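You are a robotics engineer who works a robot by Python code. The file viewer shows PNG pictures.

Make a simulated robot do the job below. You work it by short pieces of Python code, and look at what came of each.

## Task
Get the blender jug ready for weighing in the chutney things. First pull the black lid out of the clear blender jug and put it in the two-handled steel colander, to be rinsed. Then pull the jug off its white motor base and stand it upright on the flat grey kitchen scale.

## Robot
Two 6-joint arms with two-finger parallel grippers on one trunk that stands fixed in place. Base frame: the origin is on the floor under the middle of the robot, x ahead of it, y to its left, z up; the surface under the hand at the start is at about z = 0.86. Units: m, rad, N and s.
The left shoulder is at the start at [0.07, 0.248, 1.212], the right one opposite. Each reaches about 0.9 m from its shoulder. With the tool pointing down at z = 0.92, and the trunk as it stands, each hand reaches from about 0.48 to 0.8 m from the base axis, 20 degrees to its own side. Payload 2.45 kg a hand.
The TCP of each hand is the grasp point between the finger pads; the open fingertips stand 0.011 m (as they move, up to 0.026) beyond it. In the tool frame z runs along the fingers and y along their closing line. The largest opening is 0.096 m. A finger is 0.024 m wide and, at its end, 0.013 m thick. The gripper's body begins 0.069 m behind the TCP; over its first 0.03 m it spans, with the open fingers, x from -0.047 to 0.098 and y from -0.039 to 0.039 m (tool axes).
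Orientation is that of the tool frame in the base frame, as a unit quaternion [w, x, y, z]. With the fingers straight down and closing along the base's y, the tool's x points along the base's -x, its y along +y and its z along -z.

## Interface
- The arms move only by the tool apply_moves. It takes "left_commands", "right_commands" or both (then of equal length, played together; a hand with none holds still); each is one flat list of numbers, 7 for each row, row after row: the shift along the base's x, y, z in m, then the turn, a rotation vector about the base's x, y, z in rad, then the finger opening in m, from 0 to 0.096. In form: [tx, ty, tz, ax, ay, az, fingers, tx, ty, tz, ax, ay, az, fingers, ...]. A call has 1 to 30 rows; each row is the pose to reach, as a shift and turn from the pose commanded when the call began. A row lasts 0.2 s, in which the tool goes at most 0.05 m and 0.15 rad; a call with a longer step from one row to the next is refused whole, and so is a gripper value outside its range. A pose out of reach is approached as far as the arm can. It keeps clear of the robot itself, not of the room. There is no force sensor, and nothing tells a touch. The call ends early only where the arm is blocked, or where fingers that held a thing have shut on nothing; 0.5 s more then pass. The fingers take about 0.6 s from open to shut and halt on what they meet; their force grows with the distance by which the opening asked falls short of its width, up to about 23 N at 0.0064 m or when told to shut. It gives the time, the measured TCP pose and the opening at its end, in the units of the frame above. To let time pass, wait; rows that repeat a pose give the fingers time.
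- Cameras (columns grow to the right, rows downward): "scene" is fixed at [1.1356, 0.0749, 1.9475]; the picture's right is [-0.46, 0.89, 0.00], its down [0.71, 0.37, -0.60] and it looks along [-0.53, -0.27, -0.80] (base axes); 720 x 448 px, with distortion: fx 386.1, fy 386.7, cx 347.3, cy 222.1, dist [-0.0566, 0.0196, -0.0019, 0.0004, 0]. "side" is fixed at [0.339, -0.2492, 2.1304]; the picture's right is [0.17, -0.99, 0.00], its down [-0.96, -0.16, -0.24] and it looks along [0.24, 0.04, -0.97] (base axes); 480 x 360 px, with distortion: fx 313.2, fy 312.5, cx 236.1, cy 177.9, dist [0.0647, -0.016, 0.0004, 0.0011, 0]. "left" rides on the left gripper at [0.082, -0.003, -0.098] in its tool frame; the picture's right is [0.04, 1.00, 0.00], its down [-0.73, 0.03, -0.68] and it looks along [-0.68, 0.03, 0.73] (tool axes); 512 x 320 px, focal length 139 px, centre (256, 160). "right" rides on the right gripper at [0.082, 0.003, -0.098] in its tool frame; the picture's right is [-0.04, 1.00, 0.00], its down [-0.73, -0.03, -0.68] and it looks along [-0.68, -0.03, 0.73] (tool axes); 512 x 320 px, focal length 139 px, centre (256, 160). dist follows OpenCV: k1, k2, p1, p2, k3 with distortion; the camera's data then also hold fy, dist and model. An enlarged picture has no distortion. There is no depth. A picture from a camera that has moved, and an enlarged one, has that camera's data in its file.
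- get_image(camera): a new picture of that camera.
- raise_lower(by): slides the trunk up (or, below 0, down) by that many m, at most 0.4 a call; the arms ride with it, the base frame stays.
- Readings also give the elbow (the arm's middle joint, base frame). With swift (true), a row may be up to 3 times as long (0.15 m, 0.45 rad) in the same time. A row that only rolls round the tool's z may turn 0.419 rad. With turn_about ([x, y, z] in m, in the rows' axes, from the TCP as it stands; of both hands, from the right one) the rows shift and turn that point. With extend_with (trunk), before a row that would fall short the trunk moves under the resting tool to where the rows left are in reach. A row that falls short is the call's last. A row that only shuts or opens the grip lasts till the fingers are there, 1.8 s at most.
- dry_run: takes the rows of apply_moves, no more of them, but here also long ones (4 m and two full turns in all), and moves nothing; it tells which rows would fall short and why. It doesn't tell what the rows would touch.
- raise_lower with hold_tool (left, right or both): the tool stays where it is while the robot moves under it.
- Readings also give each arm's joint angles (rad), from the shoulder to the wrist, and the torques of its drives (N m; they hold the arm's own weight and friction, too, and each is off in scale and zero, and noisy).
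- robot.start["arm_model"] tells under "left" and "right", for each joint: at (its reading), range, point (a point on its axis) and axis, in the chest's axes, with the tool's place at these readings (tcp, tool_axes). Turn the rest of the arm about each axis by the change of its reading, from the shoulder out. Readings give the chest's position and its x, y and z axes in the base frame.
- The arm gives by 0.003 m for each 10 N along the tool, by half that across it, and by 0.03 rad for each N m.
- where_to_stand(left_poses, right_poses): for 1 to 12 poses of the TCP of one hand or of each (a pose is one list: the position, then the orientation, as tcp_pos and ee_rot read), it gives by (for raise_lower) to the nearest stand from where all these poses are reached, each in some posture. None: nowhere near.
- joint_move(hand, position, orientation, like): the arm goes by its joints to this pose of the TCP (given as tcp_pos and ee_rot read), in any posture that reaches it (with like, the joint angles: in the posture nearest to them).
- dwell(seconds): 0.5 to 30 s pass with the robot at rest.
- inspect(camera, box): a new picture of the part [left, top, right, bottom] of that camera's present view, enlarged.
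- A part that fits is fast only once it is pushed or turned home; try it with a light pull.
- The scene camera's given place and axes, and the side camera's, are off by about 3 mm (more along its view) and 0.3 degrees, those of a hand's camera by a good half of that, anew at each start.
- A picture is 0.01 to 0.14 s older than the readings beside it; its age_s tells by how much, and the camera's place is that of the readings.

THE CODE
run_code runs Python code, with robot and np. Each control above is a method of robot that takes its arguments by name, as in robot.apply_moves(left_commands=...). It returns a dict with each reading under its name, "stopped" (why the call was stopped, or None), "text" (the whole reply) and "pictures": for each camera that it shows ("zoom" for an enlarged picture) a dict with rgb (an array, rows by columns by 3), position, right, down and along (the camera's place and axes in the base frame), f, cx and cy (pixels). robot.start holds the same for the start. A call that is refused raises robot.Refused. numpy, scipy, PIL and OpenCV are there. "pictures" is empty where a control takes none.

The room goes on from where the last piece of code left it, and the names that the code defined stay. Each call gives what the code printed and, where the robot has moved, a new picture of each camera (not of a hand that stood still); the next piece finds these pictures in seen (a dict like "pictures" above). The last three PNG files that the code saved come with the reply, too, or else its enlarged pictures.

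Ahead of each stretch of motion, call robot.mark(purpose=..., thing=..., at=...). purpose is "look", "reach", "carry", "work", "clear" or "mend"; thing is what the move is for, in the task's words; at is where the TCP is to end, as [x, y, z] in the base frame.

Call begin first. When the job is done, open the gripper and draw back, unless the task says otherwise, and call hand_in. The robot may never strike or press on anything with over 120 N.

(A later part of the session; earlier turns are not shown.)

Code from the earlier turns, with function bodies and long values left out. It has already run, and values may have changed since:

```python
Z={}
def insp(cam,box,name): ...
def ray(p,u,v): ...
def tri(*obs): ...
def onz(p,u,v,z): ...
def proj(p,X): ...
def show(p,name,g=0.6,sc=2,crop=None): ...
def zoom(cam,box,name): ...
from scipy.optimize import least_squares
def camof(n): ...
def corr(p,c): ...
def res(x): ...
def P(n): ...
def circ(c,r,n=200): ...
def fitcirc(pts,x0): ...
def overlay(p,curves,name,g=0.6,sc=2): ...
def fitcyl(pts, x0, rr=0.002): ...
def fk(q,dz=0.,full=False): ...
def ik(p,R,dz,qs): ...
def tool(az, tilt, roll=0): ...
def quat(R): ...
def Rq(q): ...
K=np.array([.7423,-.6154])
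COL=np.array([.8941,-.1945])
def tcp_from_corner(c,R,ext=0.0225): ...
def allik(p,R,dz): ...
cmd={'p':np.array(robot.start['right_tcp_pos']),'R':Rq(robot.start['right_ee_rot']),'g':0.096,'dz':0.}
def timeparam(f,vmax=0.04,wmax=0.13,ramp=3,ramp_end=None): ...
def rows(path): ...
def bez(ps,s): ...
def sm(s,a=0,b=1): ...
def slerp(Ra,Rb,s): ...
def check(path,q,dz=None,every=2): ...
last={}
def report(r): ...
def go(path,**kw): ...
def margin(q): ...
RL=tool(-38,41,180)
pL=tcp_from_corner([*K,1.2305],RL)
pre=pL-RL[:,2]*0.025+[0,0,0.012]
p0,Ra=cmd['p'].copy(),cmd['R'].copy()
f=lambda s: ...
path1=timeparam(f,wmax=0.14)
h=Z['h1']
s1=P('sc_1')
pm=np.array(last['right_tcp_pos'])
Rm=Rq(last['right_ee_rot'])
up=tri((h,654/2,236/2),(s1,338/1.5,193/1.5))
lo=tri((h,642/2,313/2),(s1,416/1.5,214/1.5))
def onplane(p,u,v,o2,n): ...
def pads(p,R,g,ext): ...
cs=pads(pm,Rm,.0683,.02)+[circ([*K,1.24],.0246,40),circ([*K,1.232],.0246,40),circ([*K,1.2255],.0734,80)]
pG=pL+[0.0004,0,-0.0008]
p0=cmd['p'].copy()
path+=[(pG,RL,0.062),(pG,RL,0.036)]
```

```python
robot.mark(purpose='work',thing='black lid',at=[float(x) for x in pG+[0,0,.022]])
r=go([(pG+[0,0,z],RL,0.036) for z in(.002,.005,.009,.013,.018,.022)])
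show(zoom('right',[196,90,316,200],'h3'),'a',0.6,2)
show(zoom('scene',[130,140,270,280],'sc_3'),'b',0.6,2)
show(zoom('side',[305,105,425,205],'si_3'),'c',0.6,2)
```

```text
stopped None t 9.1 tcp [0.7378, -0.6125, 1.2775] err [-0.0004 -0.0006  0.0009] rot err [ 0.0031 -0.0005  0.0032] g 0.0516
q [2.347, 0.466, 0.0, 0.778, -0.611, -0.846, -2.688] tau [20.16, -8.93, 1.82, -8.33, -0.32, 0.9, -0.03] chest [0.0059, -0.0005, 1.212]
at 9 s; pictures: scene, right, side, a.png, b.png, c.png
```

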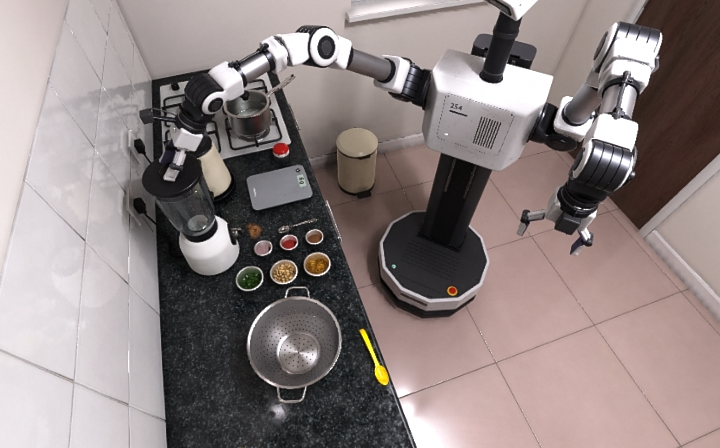

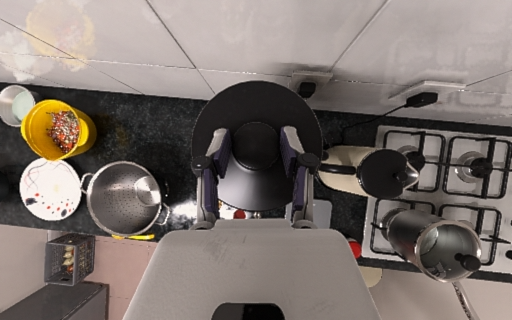

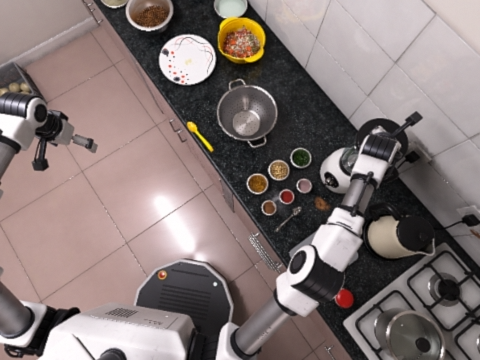

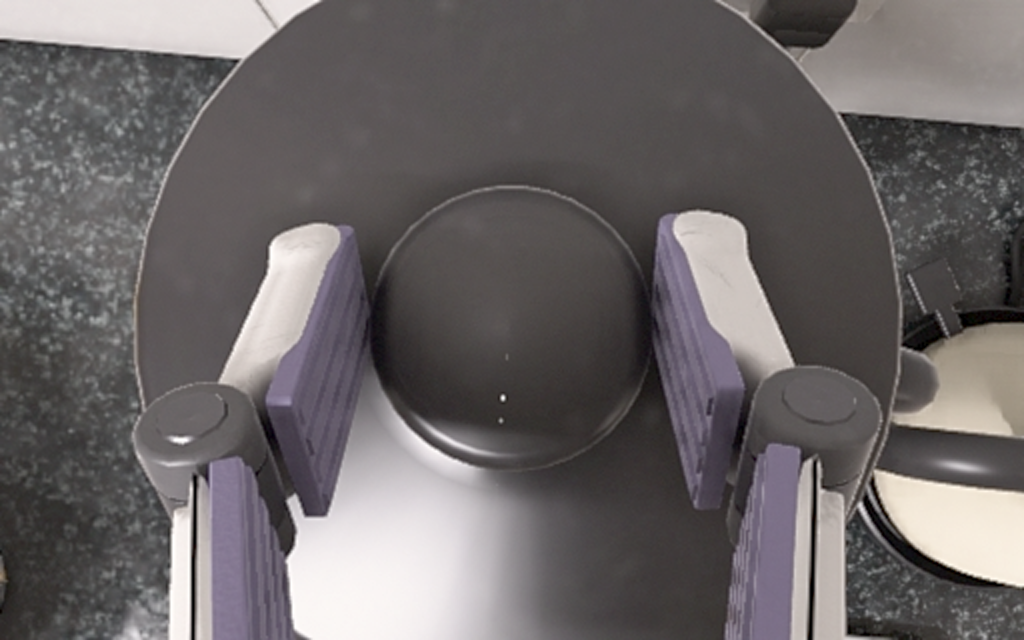

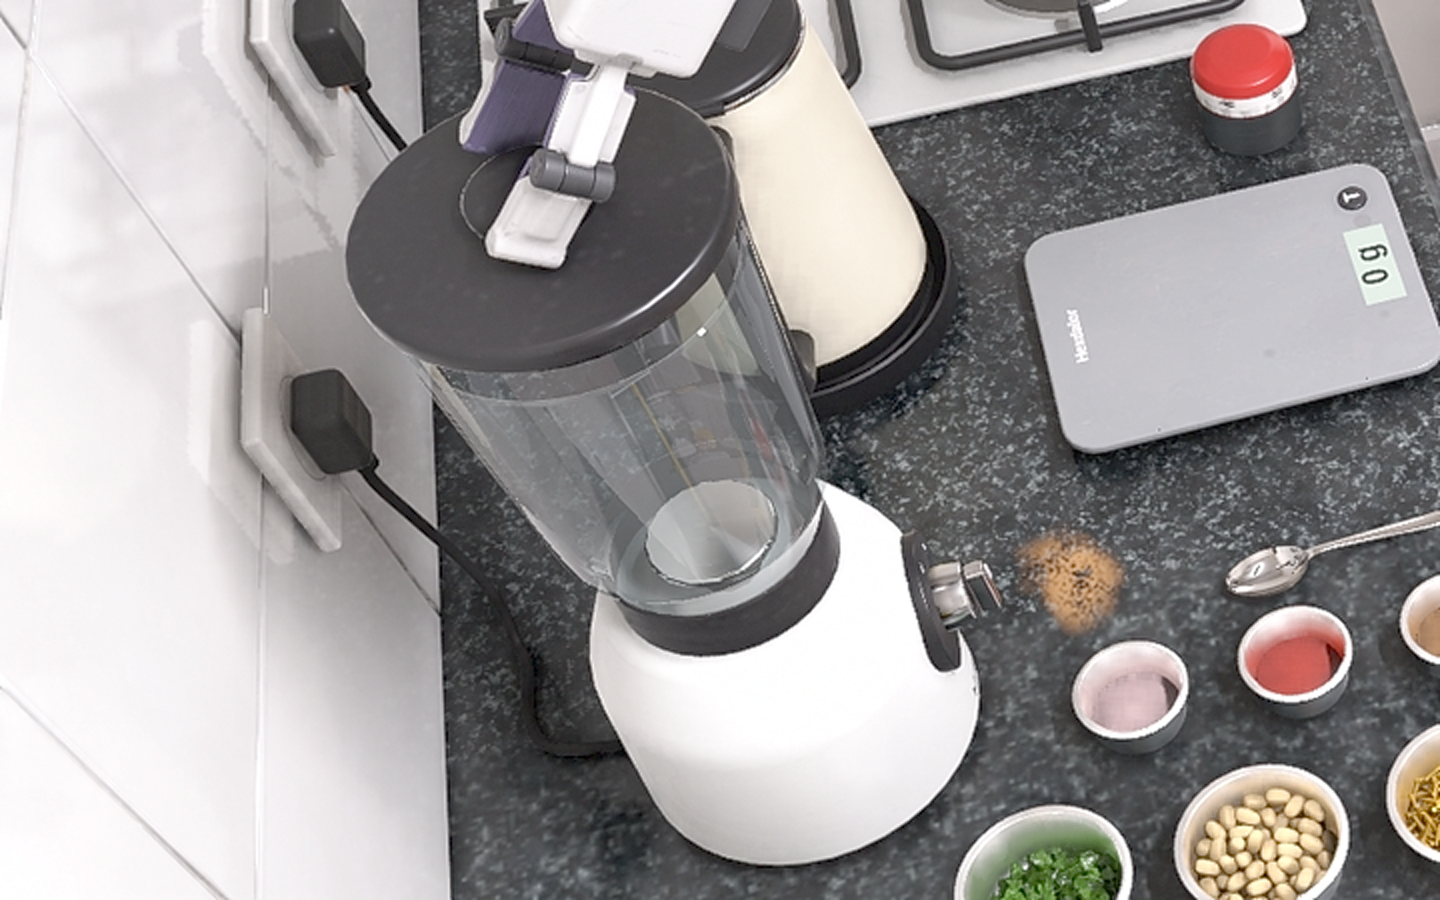

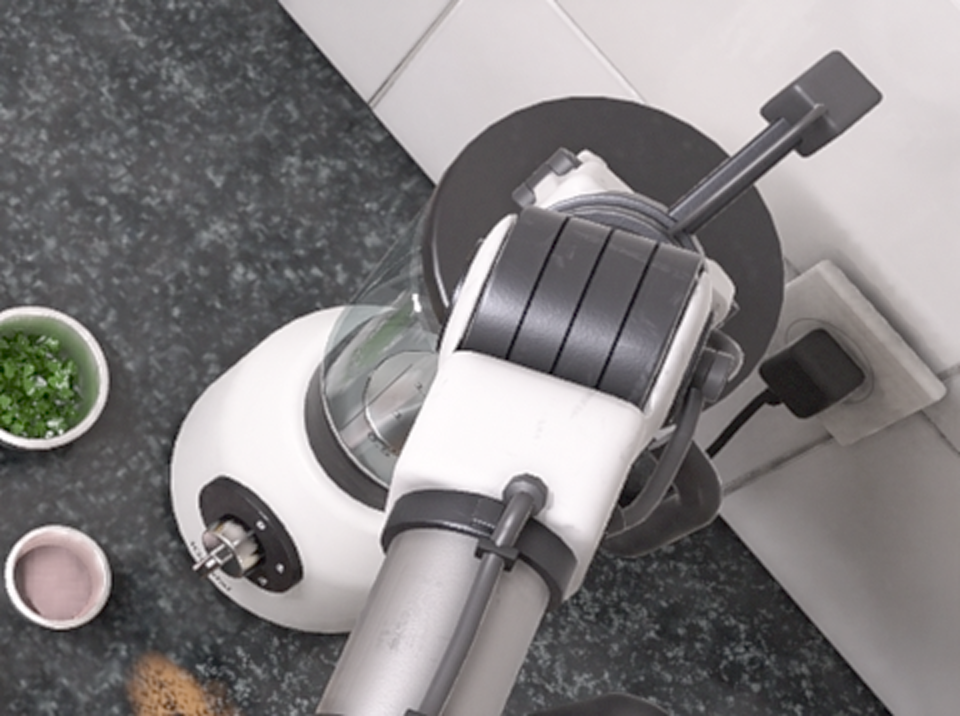

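```python
from scipy.ndimage import map_coordinates, gaussian_filter
def hp(p):
    g=np.log(p['rgb'].mean(2)+10);return gaussian_filter(g,0.8)-gaussian_filter(g,3)
A,Bc=P('sc_col'),P('si_col');ga,gb=hp(A),hp(Bc)
for rr in np.arange(0.045,0.112,0.003):
    best=[]
    for z in np.arange(.875,.99,.001):
        X=np.vstack([circ([*COL,z],rr+d,600) for d in(-.001,0,.001)])
        a=map_coordinates(ga,proj(A,X)[:,::-1].T-0.0,order=1);b=map_coordinates(gb,proj(Bc,X)[:,::-1].T-0.0,order=1)
        best.append((np.corrcoef(a,b)[0,1],z))
    print(round(rr,3),np.round(max(best),3))
show(zoom('left',[0,95,45,150],'l_2'),'a',0.6,2)
show(zoom('scene',[145,165,215,215],'sc_4'),'b',0.5,2)
```

```text
0.045 [0.31  0.883]
0.048 [0.189 0.884]
0.051 [0.299 0.88 ]
0.054 [0.175 0.929]
0.057 [0.228 0.886]
0.06 [0.233 0.97 ]
0.063 [0.228 0.889]
0.066 [0.203 0.876]
0.069 [0.184 0.985]
0.072 [0.218 0.898]
0.075 [0.217 0.883]
0.078 [0.173 0.924]
0.081 [0.2   0.907]
0.084 [0.153 0.926]
0.087 [0.103 0.875]
0.09 [0.075 0.936]
0.093 [0.101 0.918]
0.096 [0.104 0.935]
0.099 [0.149 0.948]
0.102 [0.209 0.945]
0.105 [0.188 0.957]
0.108 [0.225 0.965]
0.111 [0.102 0.924]
at 9 s; pictures: a.png, b.png
```

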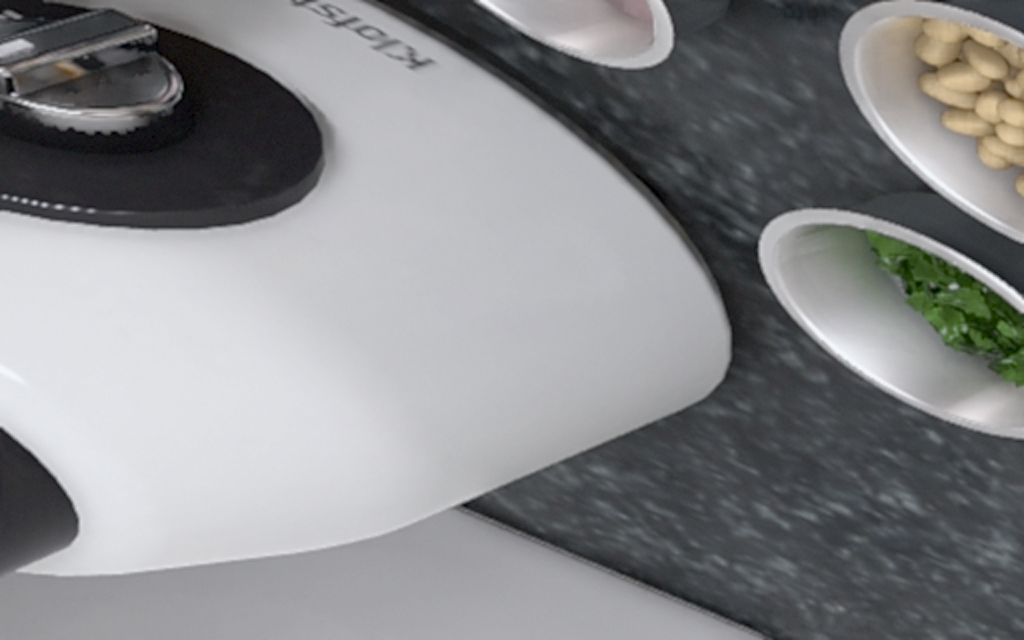

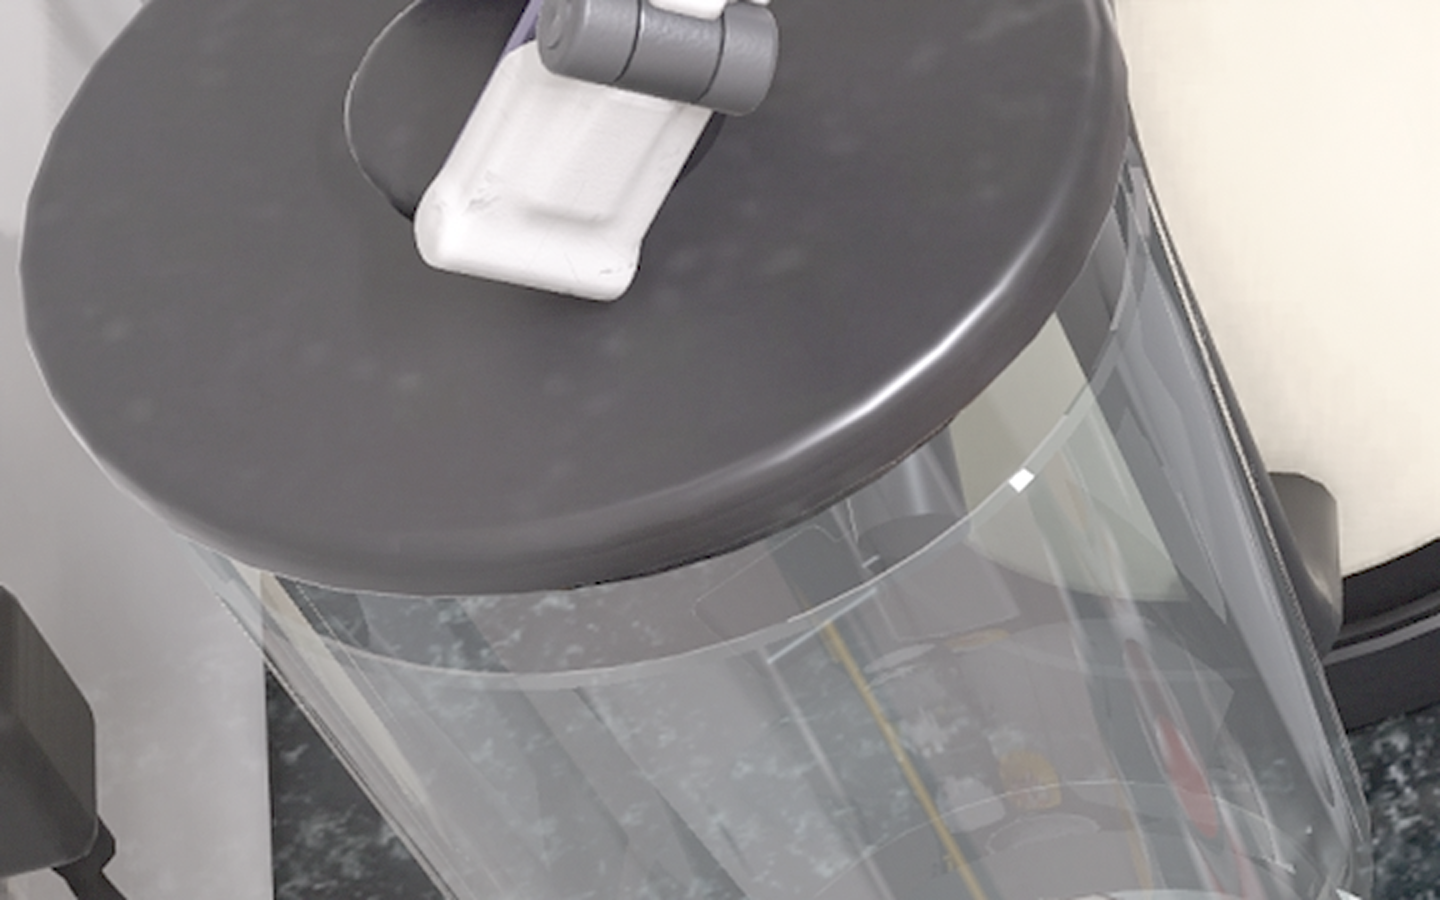

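```python
RC=tool(-5,41,180)
pC=tcp_from_corner([*COL,.92],RC);pC[2]=1.065
p0=cmd['p'].copy()
f=lambda s:(bez([p0,p0+[0,0,.03],p0+[0.05,.12,.035],[.83,-.33,1.27],pC+[-.008,-.005,.08],pC],s),tool(-38+33*sm(s,.1,.85),41,180),0.036)
path=timeparam(f,vmax=0.036,ramp=3)
q=check(path,np.array(last['right_joint angles']),every=1)
d=robot.dry_run(right_commands=rows(path))['text'];print(d)
if d.startswith('every row'):
    robot.mark(purpose='carry',thing='black lid',at=[float(pC[0]),float(pC[1]),0.943])
    r=go(path)
    show(zoom('right',[156,60,356,230],'h5'),'a',0.6,2)
    show(zoom('scene',[230,265,390,410],'sc_5'),'b',0.7,2)
    show(zoom('side',[335,112,420,192],'si_5'),'c',0.6,2)
```

```text
0 [ 0.74  -0.607  1.285] [ 2.3   0.45  0.    0.7  -0.57 -0.89 -2.72] 0.0 elb [ 0.34 -0.41  1.42] wr [ 0.63 -0.52  1.44]
1 [ 0.747 -0.59   1.292] [ 2.3   0.42  0.    0.68 -0.56 -0.9  -2.71] 0.0 elb [ 0.35 -0.4   1.42] wr [ 0.64 -0.51  1.45]
2 [ 0.757 -0.562  1.295] [ 2.3   0.38  0.    0.7  -0.53 -0.9  -2.7 ] 0.0 elb [ 0.35 -0.39  1.42] wr [ 0.65 -0.48  1.45]
3 [ 0.769 -0.529  1.294] [ 2.31  0.34  0.    0.73 -0.5  -0.87 -2.72] 0.0 elb [ 0.35 -0.37  1.43] wr [ 0.65 -0.46  1.45]
4 [ 0.78  -0.496  1.289] [ 2.31  0.3   0.    0.76 -0.46 -0.84 -2.74] 0.0 elb [ 0.36 -0.36  1.43] wr [ 0.66 -0.43  1.44]
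5 [ 0.791 -0.464  1.281] [ 2.3   0.26  0.    0.79 -0.41 -0.81 -2.77] 0.0 elb [ 0.36 -0.34  1.43] wr [ 0.67 -0.41  1.44]
6 [ 0.802 -0.432  1.272] [ 2.29  0.22  0.    0.81 -0.37 -0.78 -2.8 ] 0.0 elb [ 0.37 -0.33  1.43] wr [ 0.68 -0.38  1.43]
7 [ 0.812 -0.401  1.26 ] [ 2.27  0.18  0.    0.82 -0.32 -0.75 -2.83] 0.0 elb [ 0.37 -0.32  1.43] wr [ 0.68 -0.36  1.42]
8 [ 0.822 -0.37   1.246] [ 2.24  0.14  0.    0.82 -0.27 -0.72 -2.87] 0.0 elb [ 0.38 -0.3   1.42] wr [ 0.69 -0.33  1.4 ]
9 [ 0.832 -0.341  1.23 ] [ 2.21  0.1   0.    0.81 -0.22 -0.69 -2.9 ] 0.0 elb [ 0.39 -0.29  1.41] wr [ 0.7  -0.31  1.39]
10 [ 0.842 -0.312  1.213] [ 2.17  0.06  0.    0.79 -0.18 -0.67 -2.93] 0.0 elb [ 0.4  -0.27  1.4 ] wr [ 0.71 -0.29  1.37]
11 [ 0.852 -0.285  1.193] [ 2.12  0.03  0.    0.76 -0.14 -0.66 -2.95] 0.0 elb [ 0.41 -0.26  1.38] wr [ 0.72 -0.27  1.35]
12 [ 0.861 -0.259  1.171] [ 2.07 -0.01  0.    0.71 -0.12 -0.65 -2.95] 0.0 elb [ 0.42 -0.25  1.36] wr [ 0.73 -0.24  1.33]
13 [ 0.87  -0.235  1.147] [ 2.   -0.04  0.    0.65 -0.12 -0.64 -2.94] 0.0 elb [ 0.42 -0.23  1.34] wr [ 0.73 -0.22  1.3 ]
14 [ 0.878 -0.215  1.12 ] [ 1.92 -0.07  0.    0.57 -0.14 -0.65 -2.9 ] 0.0 elb [ 0.43 -0.22  1.31] wr [ 0.74 -0.2   1.28]
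15 [ 0.884 -0.201  1.094] [ 1.84 -0.09  0.    0.48 -0.15 -0.66 -2.87] 0.0 elb [ 0.44 -0.22  1.28] wr [ 0.75 -0.19  1.25]
16 [ 0.887 -0.195  1.075] [ 1.79 -0.1   0.    0.41 -0.17 -0.67 -2.86] 0.0 elb [ 0.44 -0.21  1.26] wr [ 0.75 -0.18  1.23]
17 [ 0.888 -0.194  1.065] [ 1.76 -0.1   0.    0.38 -0.17 -0.68 -2.86] 0.0 elb [ 0.44 -0.21  1.25] wr [ 0.75 -0.18  1.22]
every row is in reach
stopped None t 13.9 tcp [0.8862, -0.1936, 1.0658] err [-0.0022  0.0004  0.0008] rot err [ 0.0013 -0.0001 -0.0019] g 0.0516
q [1.836, -0.099, 0.0, 0.539, -0.18, -0.593, -2.833] tau [27.55, 1.2, 1.77, -9.39, -0.11, 0.96, -0.06] chest [0.0051, 0.001, 1.2103]
at 14 s; pictures: scene, right, side, a.png, b.png, c.png
```

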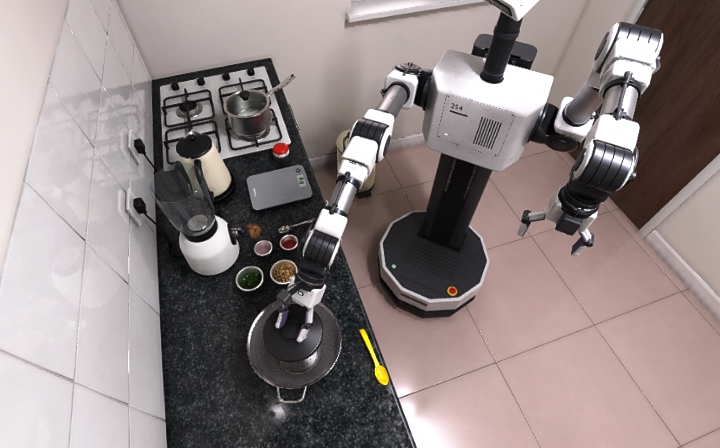

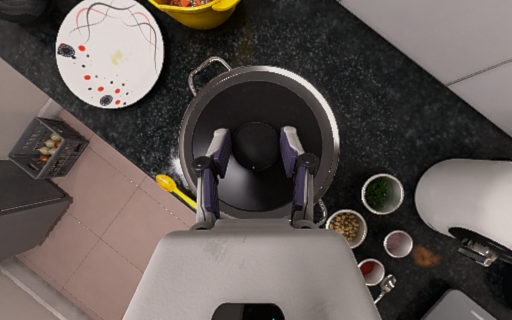

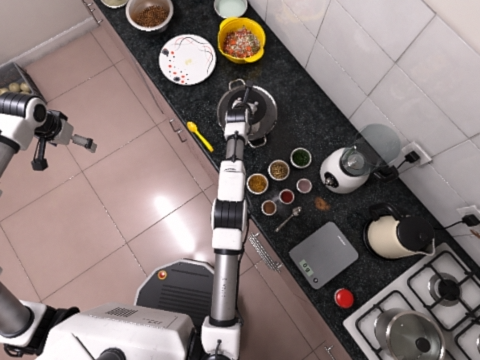

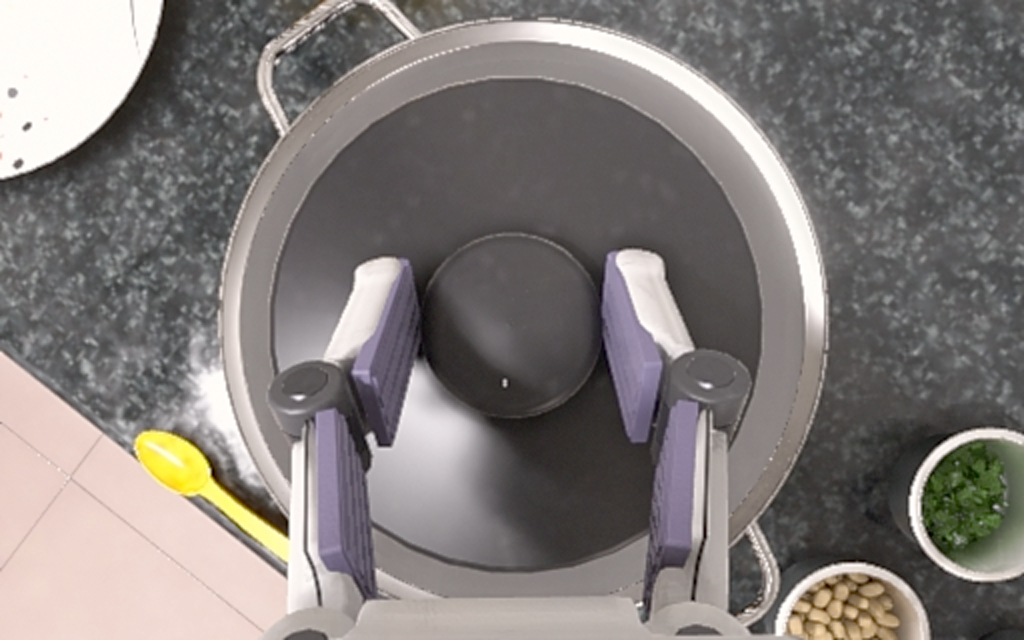

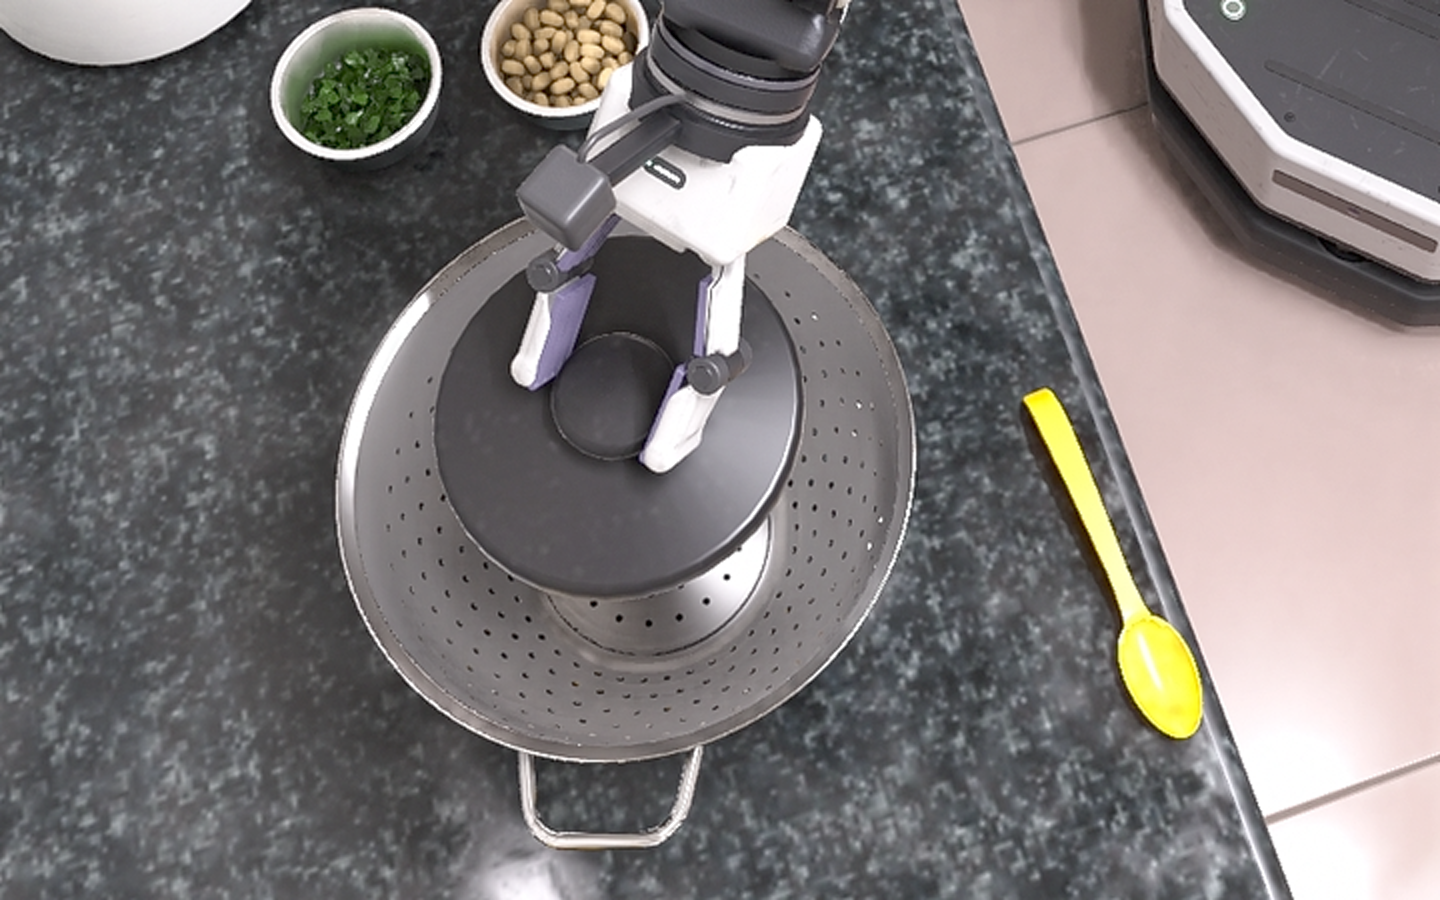

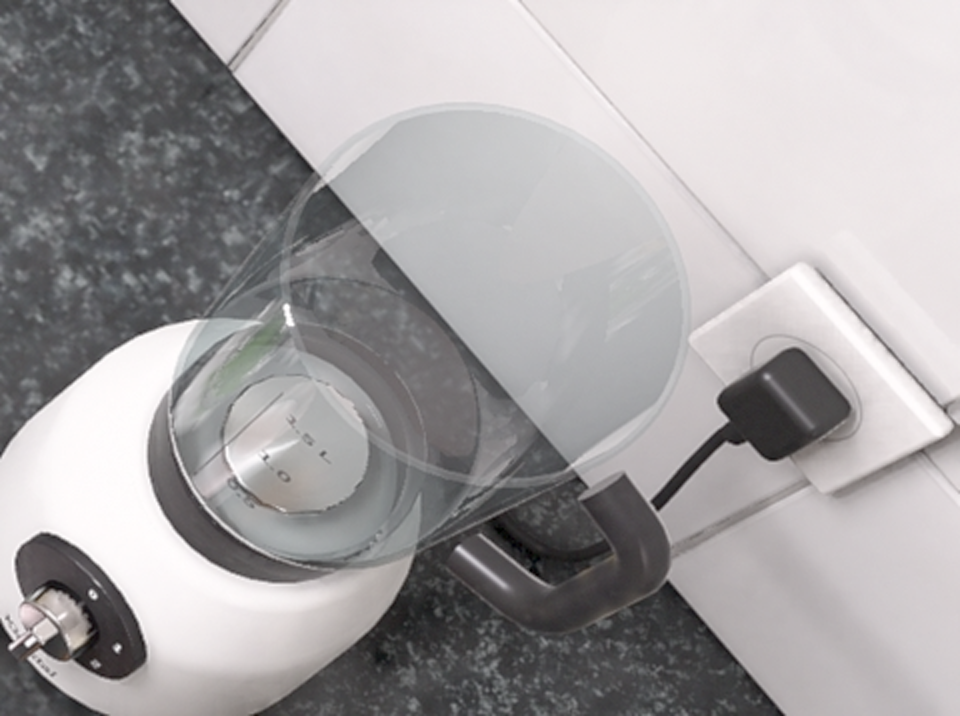

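```python
pm=np.array(last['right_tcp_pos']);Rm=Rq(last['right_ee_rot'])
def hc(n,R=None):
    p=dict(Z[n]);R=Rq(last['right_ee_rot']) if R is None else R
    p['position']=p['position']+R@np.array([-0.001,0.0023,0.001]);return p
h=hc('h5')
def fitc(obs,x0):
    s=least_squares(lambda x:[np.linalg.norm(onz(p,u,v,x[2])[:2]-x[:2])-x[3] for p,u,v in obs],x0);return s.x,(s.fun*1000).round(1)
outer=[(h,u/2,v/2) for u,v in[(218,320),(290,128),(420,35),(535,17),(700,72),(800,195),(829,320),(790,470),(255,465)]]
sc=[(P('sc_5'),u/2,v/2) for u,v in[(335,495),(385,345),(480,240),(850,283),(917,450),(860,625),(760,720),(610,762),(440,705),(360,600)]]
print(fitc(outer+sc,[.89,-.19,.98,.12]))
inner=[(h,u/2,v/2) for u,v in[(241,320),(530,41),(805,320),(745,140),(320,135),(745,490)]]
print([np.linalg.norm(onz(p,u,v,.986)[:2]-COL).round(4) for p,u,v in inner])
kn=tri((h,513/2,325/2),(P('sc_5'),616/2,396/2));print('knob',kn,kn[0]-pm)
for zt in(0.95,.945,.94):
  for dx in(0,0.004):
    X=(circ([*COL,.9864],.1105,720)-np.r_[pm[0]+dx,pm[1],zt])@Rm
    m=(abs(X[:,1])<.018)&(X[:,0]<0);print(zt,dx,X[m][:,0].max().round(4),X[m][:,2].mean().round(3))
show(zoom('left',[60,90,190,210],'l_5'),'a',0.6,2)
```

```text
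(array([ 0.8954, -0.195 ,  0.9879,  0.1193]), array([-0.8, -0.6,  0.6,  0.9,  1.6,  1.1,  1.4,  0.5, -2. , -0.3, -2.6,
        0.4, -0.7,  1.6,  0.9,  1.4,  0.4, -1.5, -2.2]))
[np.float64(0.1099), np.float64(0.1136), np.float64(0.1129), np.float64(0.116), np.float64(0.1099), np.float64(0.1096)]
knob (array([ 0.8926, -0.1947,  1.0476]), [0.001, 0.001]) [ 0.0064 -0.0011 -0.0182]
0.95 0 -0.0525 -0.094
0.95 0.004 -0.0555 -0.097
0.945 0 -0.0492 -0.098
0.945 0.004 -0.0522 -0.101
0.94 0 -0.0459 -0.102
0.94 0.004 -0.0489 -0.105
at 14 s; pictures: a.png
```

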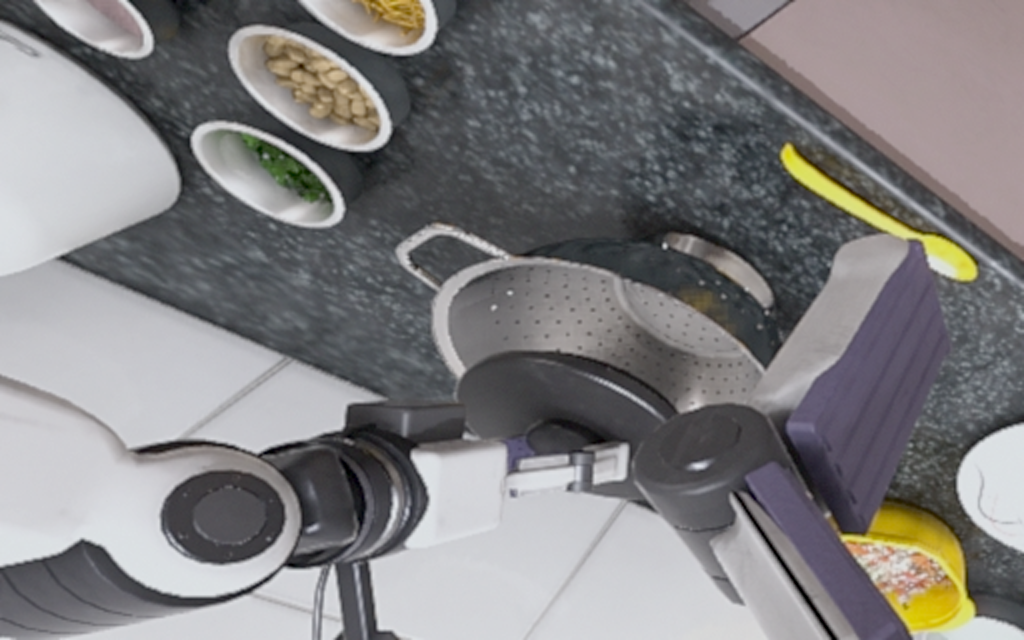

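```python
def trunk(by):
    r=robot.raise_lower(by=by);cmd['p']=cmd['p']+[0,0,by];cmd['dz']+=by;report(r);return r
r=trunk(-0.10);print(r['text'])
show(zoom('left',[50,105,180,205],'l_6'),'a',0.6,2)
show(zoom('scene',[230,265,390,410],'sc_6'),'b',0.7,2)
show(zoom('right',[96,10,416,280],'h6'),'c',0.6,2)
```

```text
stopped None t 15.7 tcp [0.8853, -0.1937, 0.9674] err [-0.0031  0.0003  0.0024] rot err [ 0.0013 -0.0001 -0.0019] g 0.0516
q [1.84, -0.101, 0.0, 0.541, -0.178, -0.595, -2.833] tau [26.44, 0.87, 1.57, -8.85, -0.26, 0.92, 0.01] chest [0.0041, 0.0011, 1.1128]
time: 15.7
left_tcp_pos: [0.5623, 0.2481, 1.2026]
left_ee_rot: [0.0, 0.0, 1.0, 0.001]
left_gripper_width: 0.0959
left_joint angles: [2.737, -0.002, 0.0, 1.377, 0.0, -1.358, 0.0]
left_joint torques: [16.09, 1.06, 0.78, -8.68, -0.1, 0.21, 0.1]
left_elbow: [0.2476, 0.2475, 1.4448]
right_tcp_pos: [0.8853, -0.1937, 0.9674]
right_ee_rot: [0.015, 0.936, -0.042, 0.35]
right_gripper_width: 0.0516
right_joint angles: [1.84, -0.101, 0.0, 0.541, -0.178, -0.595, -2.833]
right_joint torques: [26.44, 0.87, 1.57, -8.85, -0.26, 0.92, 0.01]
right_elbow: [0.4413, -0.2101, 1.1794]
trunk travel left (down, up): [-0.596, 0.244]
chest position: [0.0041, 0.0011, 1.1128]
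chest axes: [[1.0, 0.0, -0.0043], [0.0, 1.0, -0.0002], [0.0043, 0.0002, 1.0]]
at 16 s; pictures: scene, right, left, side, a.png, b.png, c.png
```

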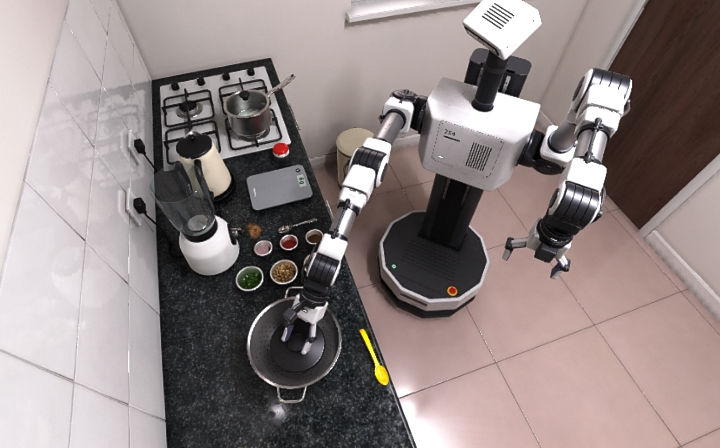

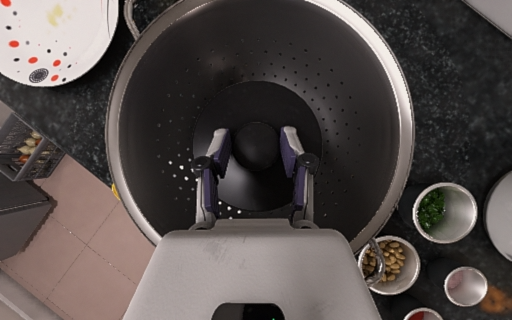

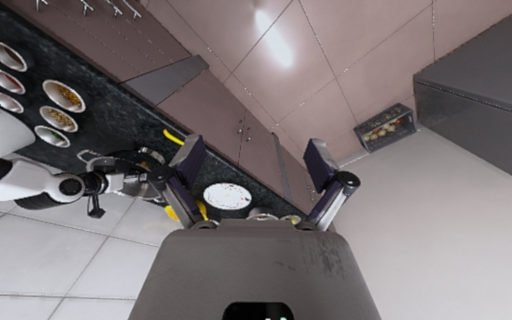

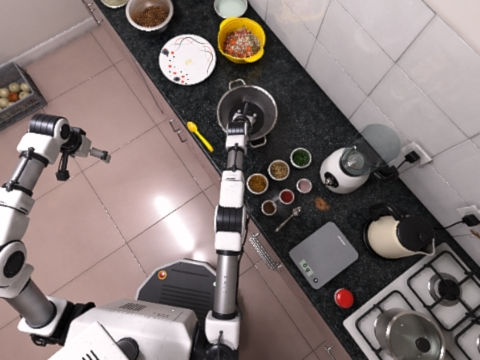

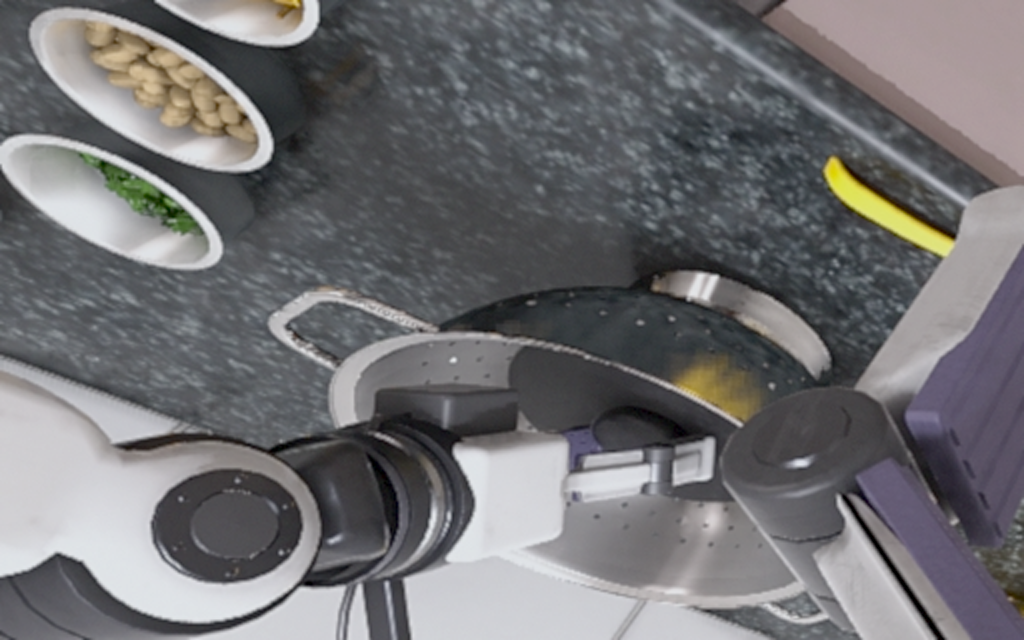

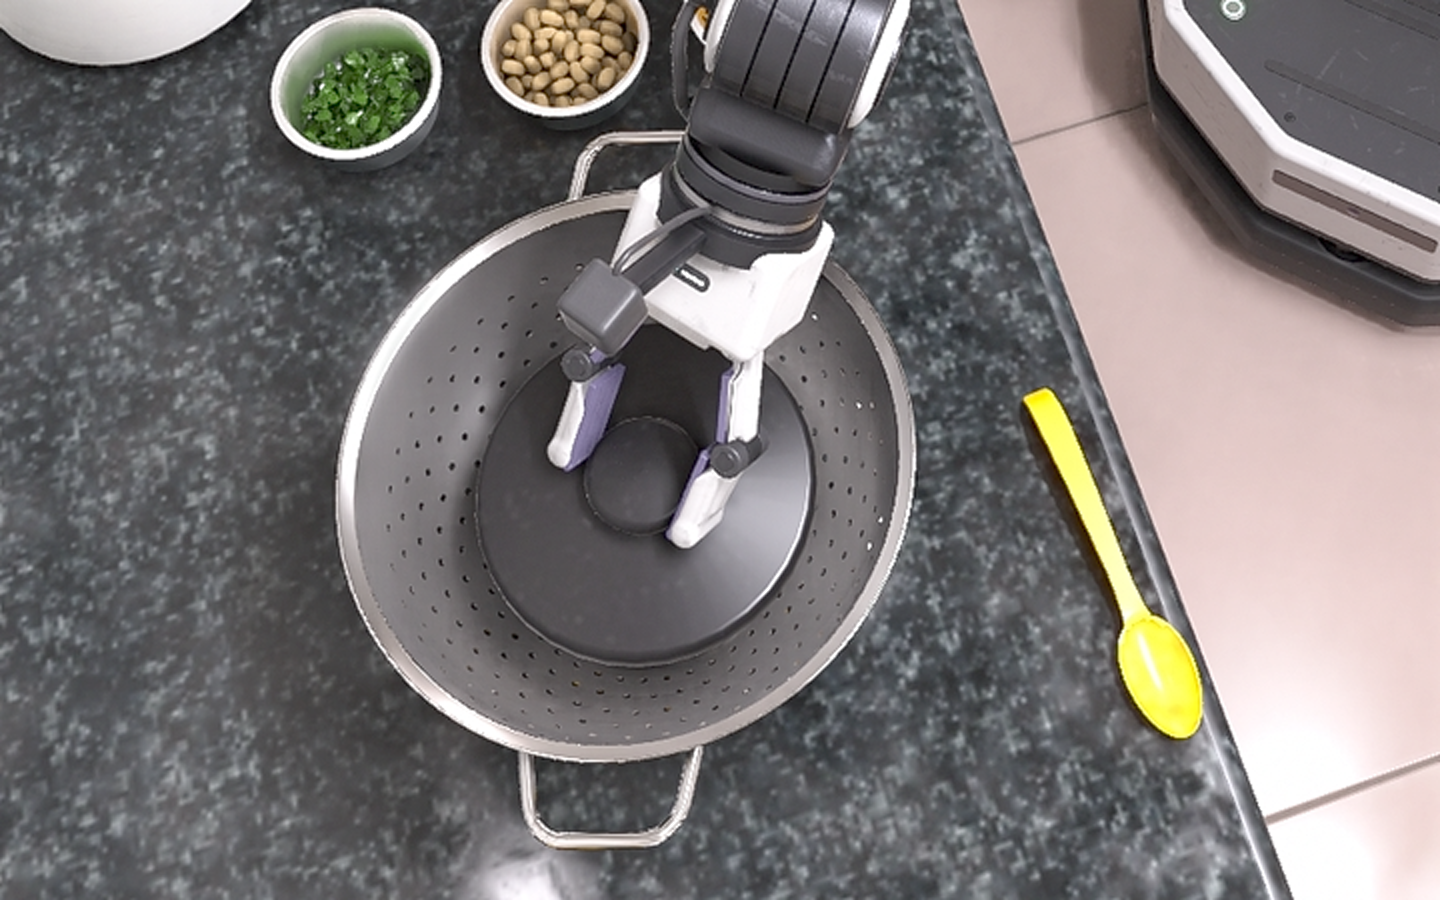

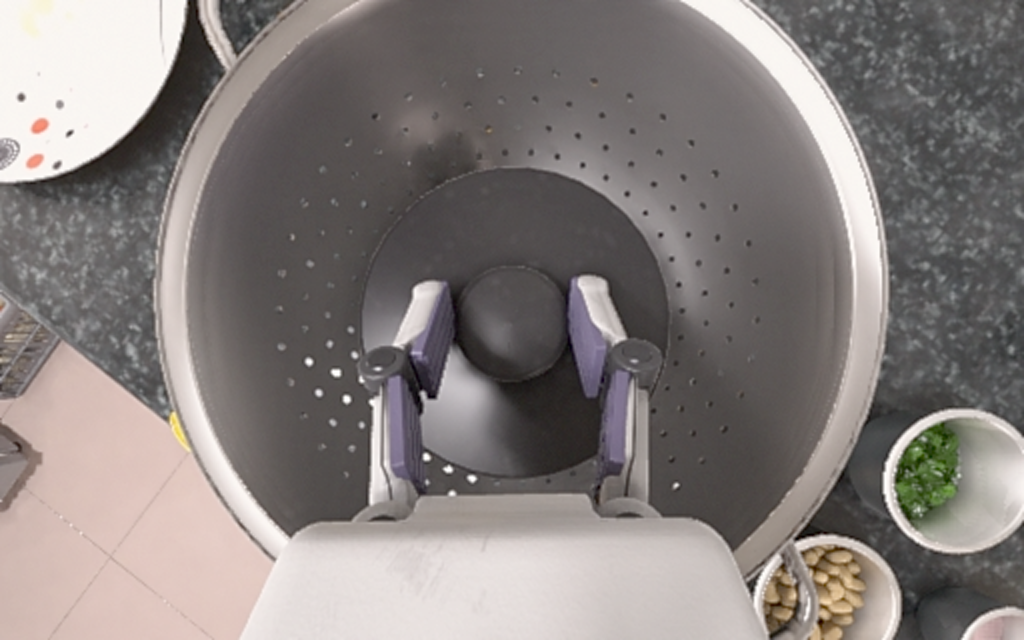

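```python
p0=cmd['p'].copy();p1=p0+[0.004,0,-0.0255]
path=timeparam(lambda s:(p0+(p1-p0)*s,tool(-5,41-s,180),0.036),vmax=0.008,ramp=1,ramp_end=2)
d=robot.dry_run(right_commands=rows(path))['text'];print(d)
if d.startswith('every row'):
    r=go(path)
    a=zoom('scene',[230,265,390,410],'sc_7')
    if not r['stopped']:
        robot.mark(purpose='clear',thing='black lid',at=[float(p1[0]),float(p1[1]),float(p1[2]+0.2)])
        r=go([(p1,cmd['R'],0.066)])
    show(a,'a',0.7,1.5)
    show(zoom('scene',[230,265,390,410],'sc_8'),'b',0.7,1.5)
    show(zoom('right',[96,10,416,280],'h8'),'c',0.6,2)
```

```text
every row is in reach
stopped None t 17.2 tcp [0.8909, -0.1925, 0.9403] err [-0.0015  0.0015  0.0008] rot err [ 0.0068 -0.0014 -0.0018] g 0.0516
q [1.728, -0.098, 0.0, 0.372, -0.168, -0.667, -2.854] tau [26.34, 0.76, 1.23, -8.25, -0.04, 0.89, -0.12] chest [0.0045, 0.001, 1.1127]
stopped None t 18.5 tcp [0.8907, -0.1932, 0.9409] err [-0.0017  0.0008  0.0014] rot err [ 0.0068 -0.0014 -0.0018] g 0.0655
q [1.731, -0.098, 0.0, 0.382, -0.168, -0.663, -2.852] tau [26.9, -0.16, 1.69, -8.14, -0.09, 0.8, 0.0] chest [0.0045, 0.0012, 1.1127]
at 19 s; pictures: scene, right, side, a.png, b.png, c.png
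```

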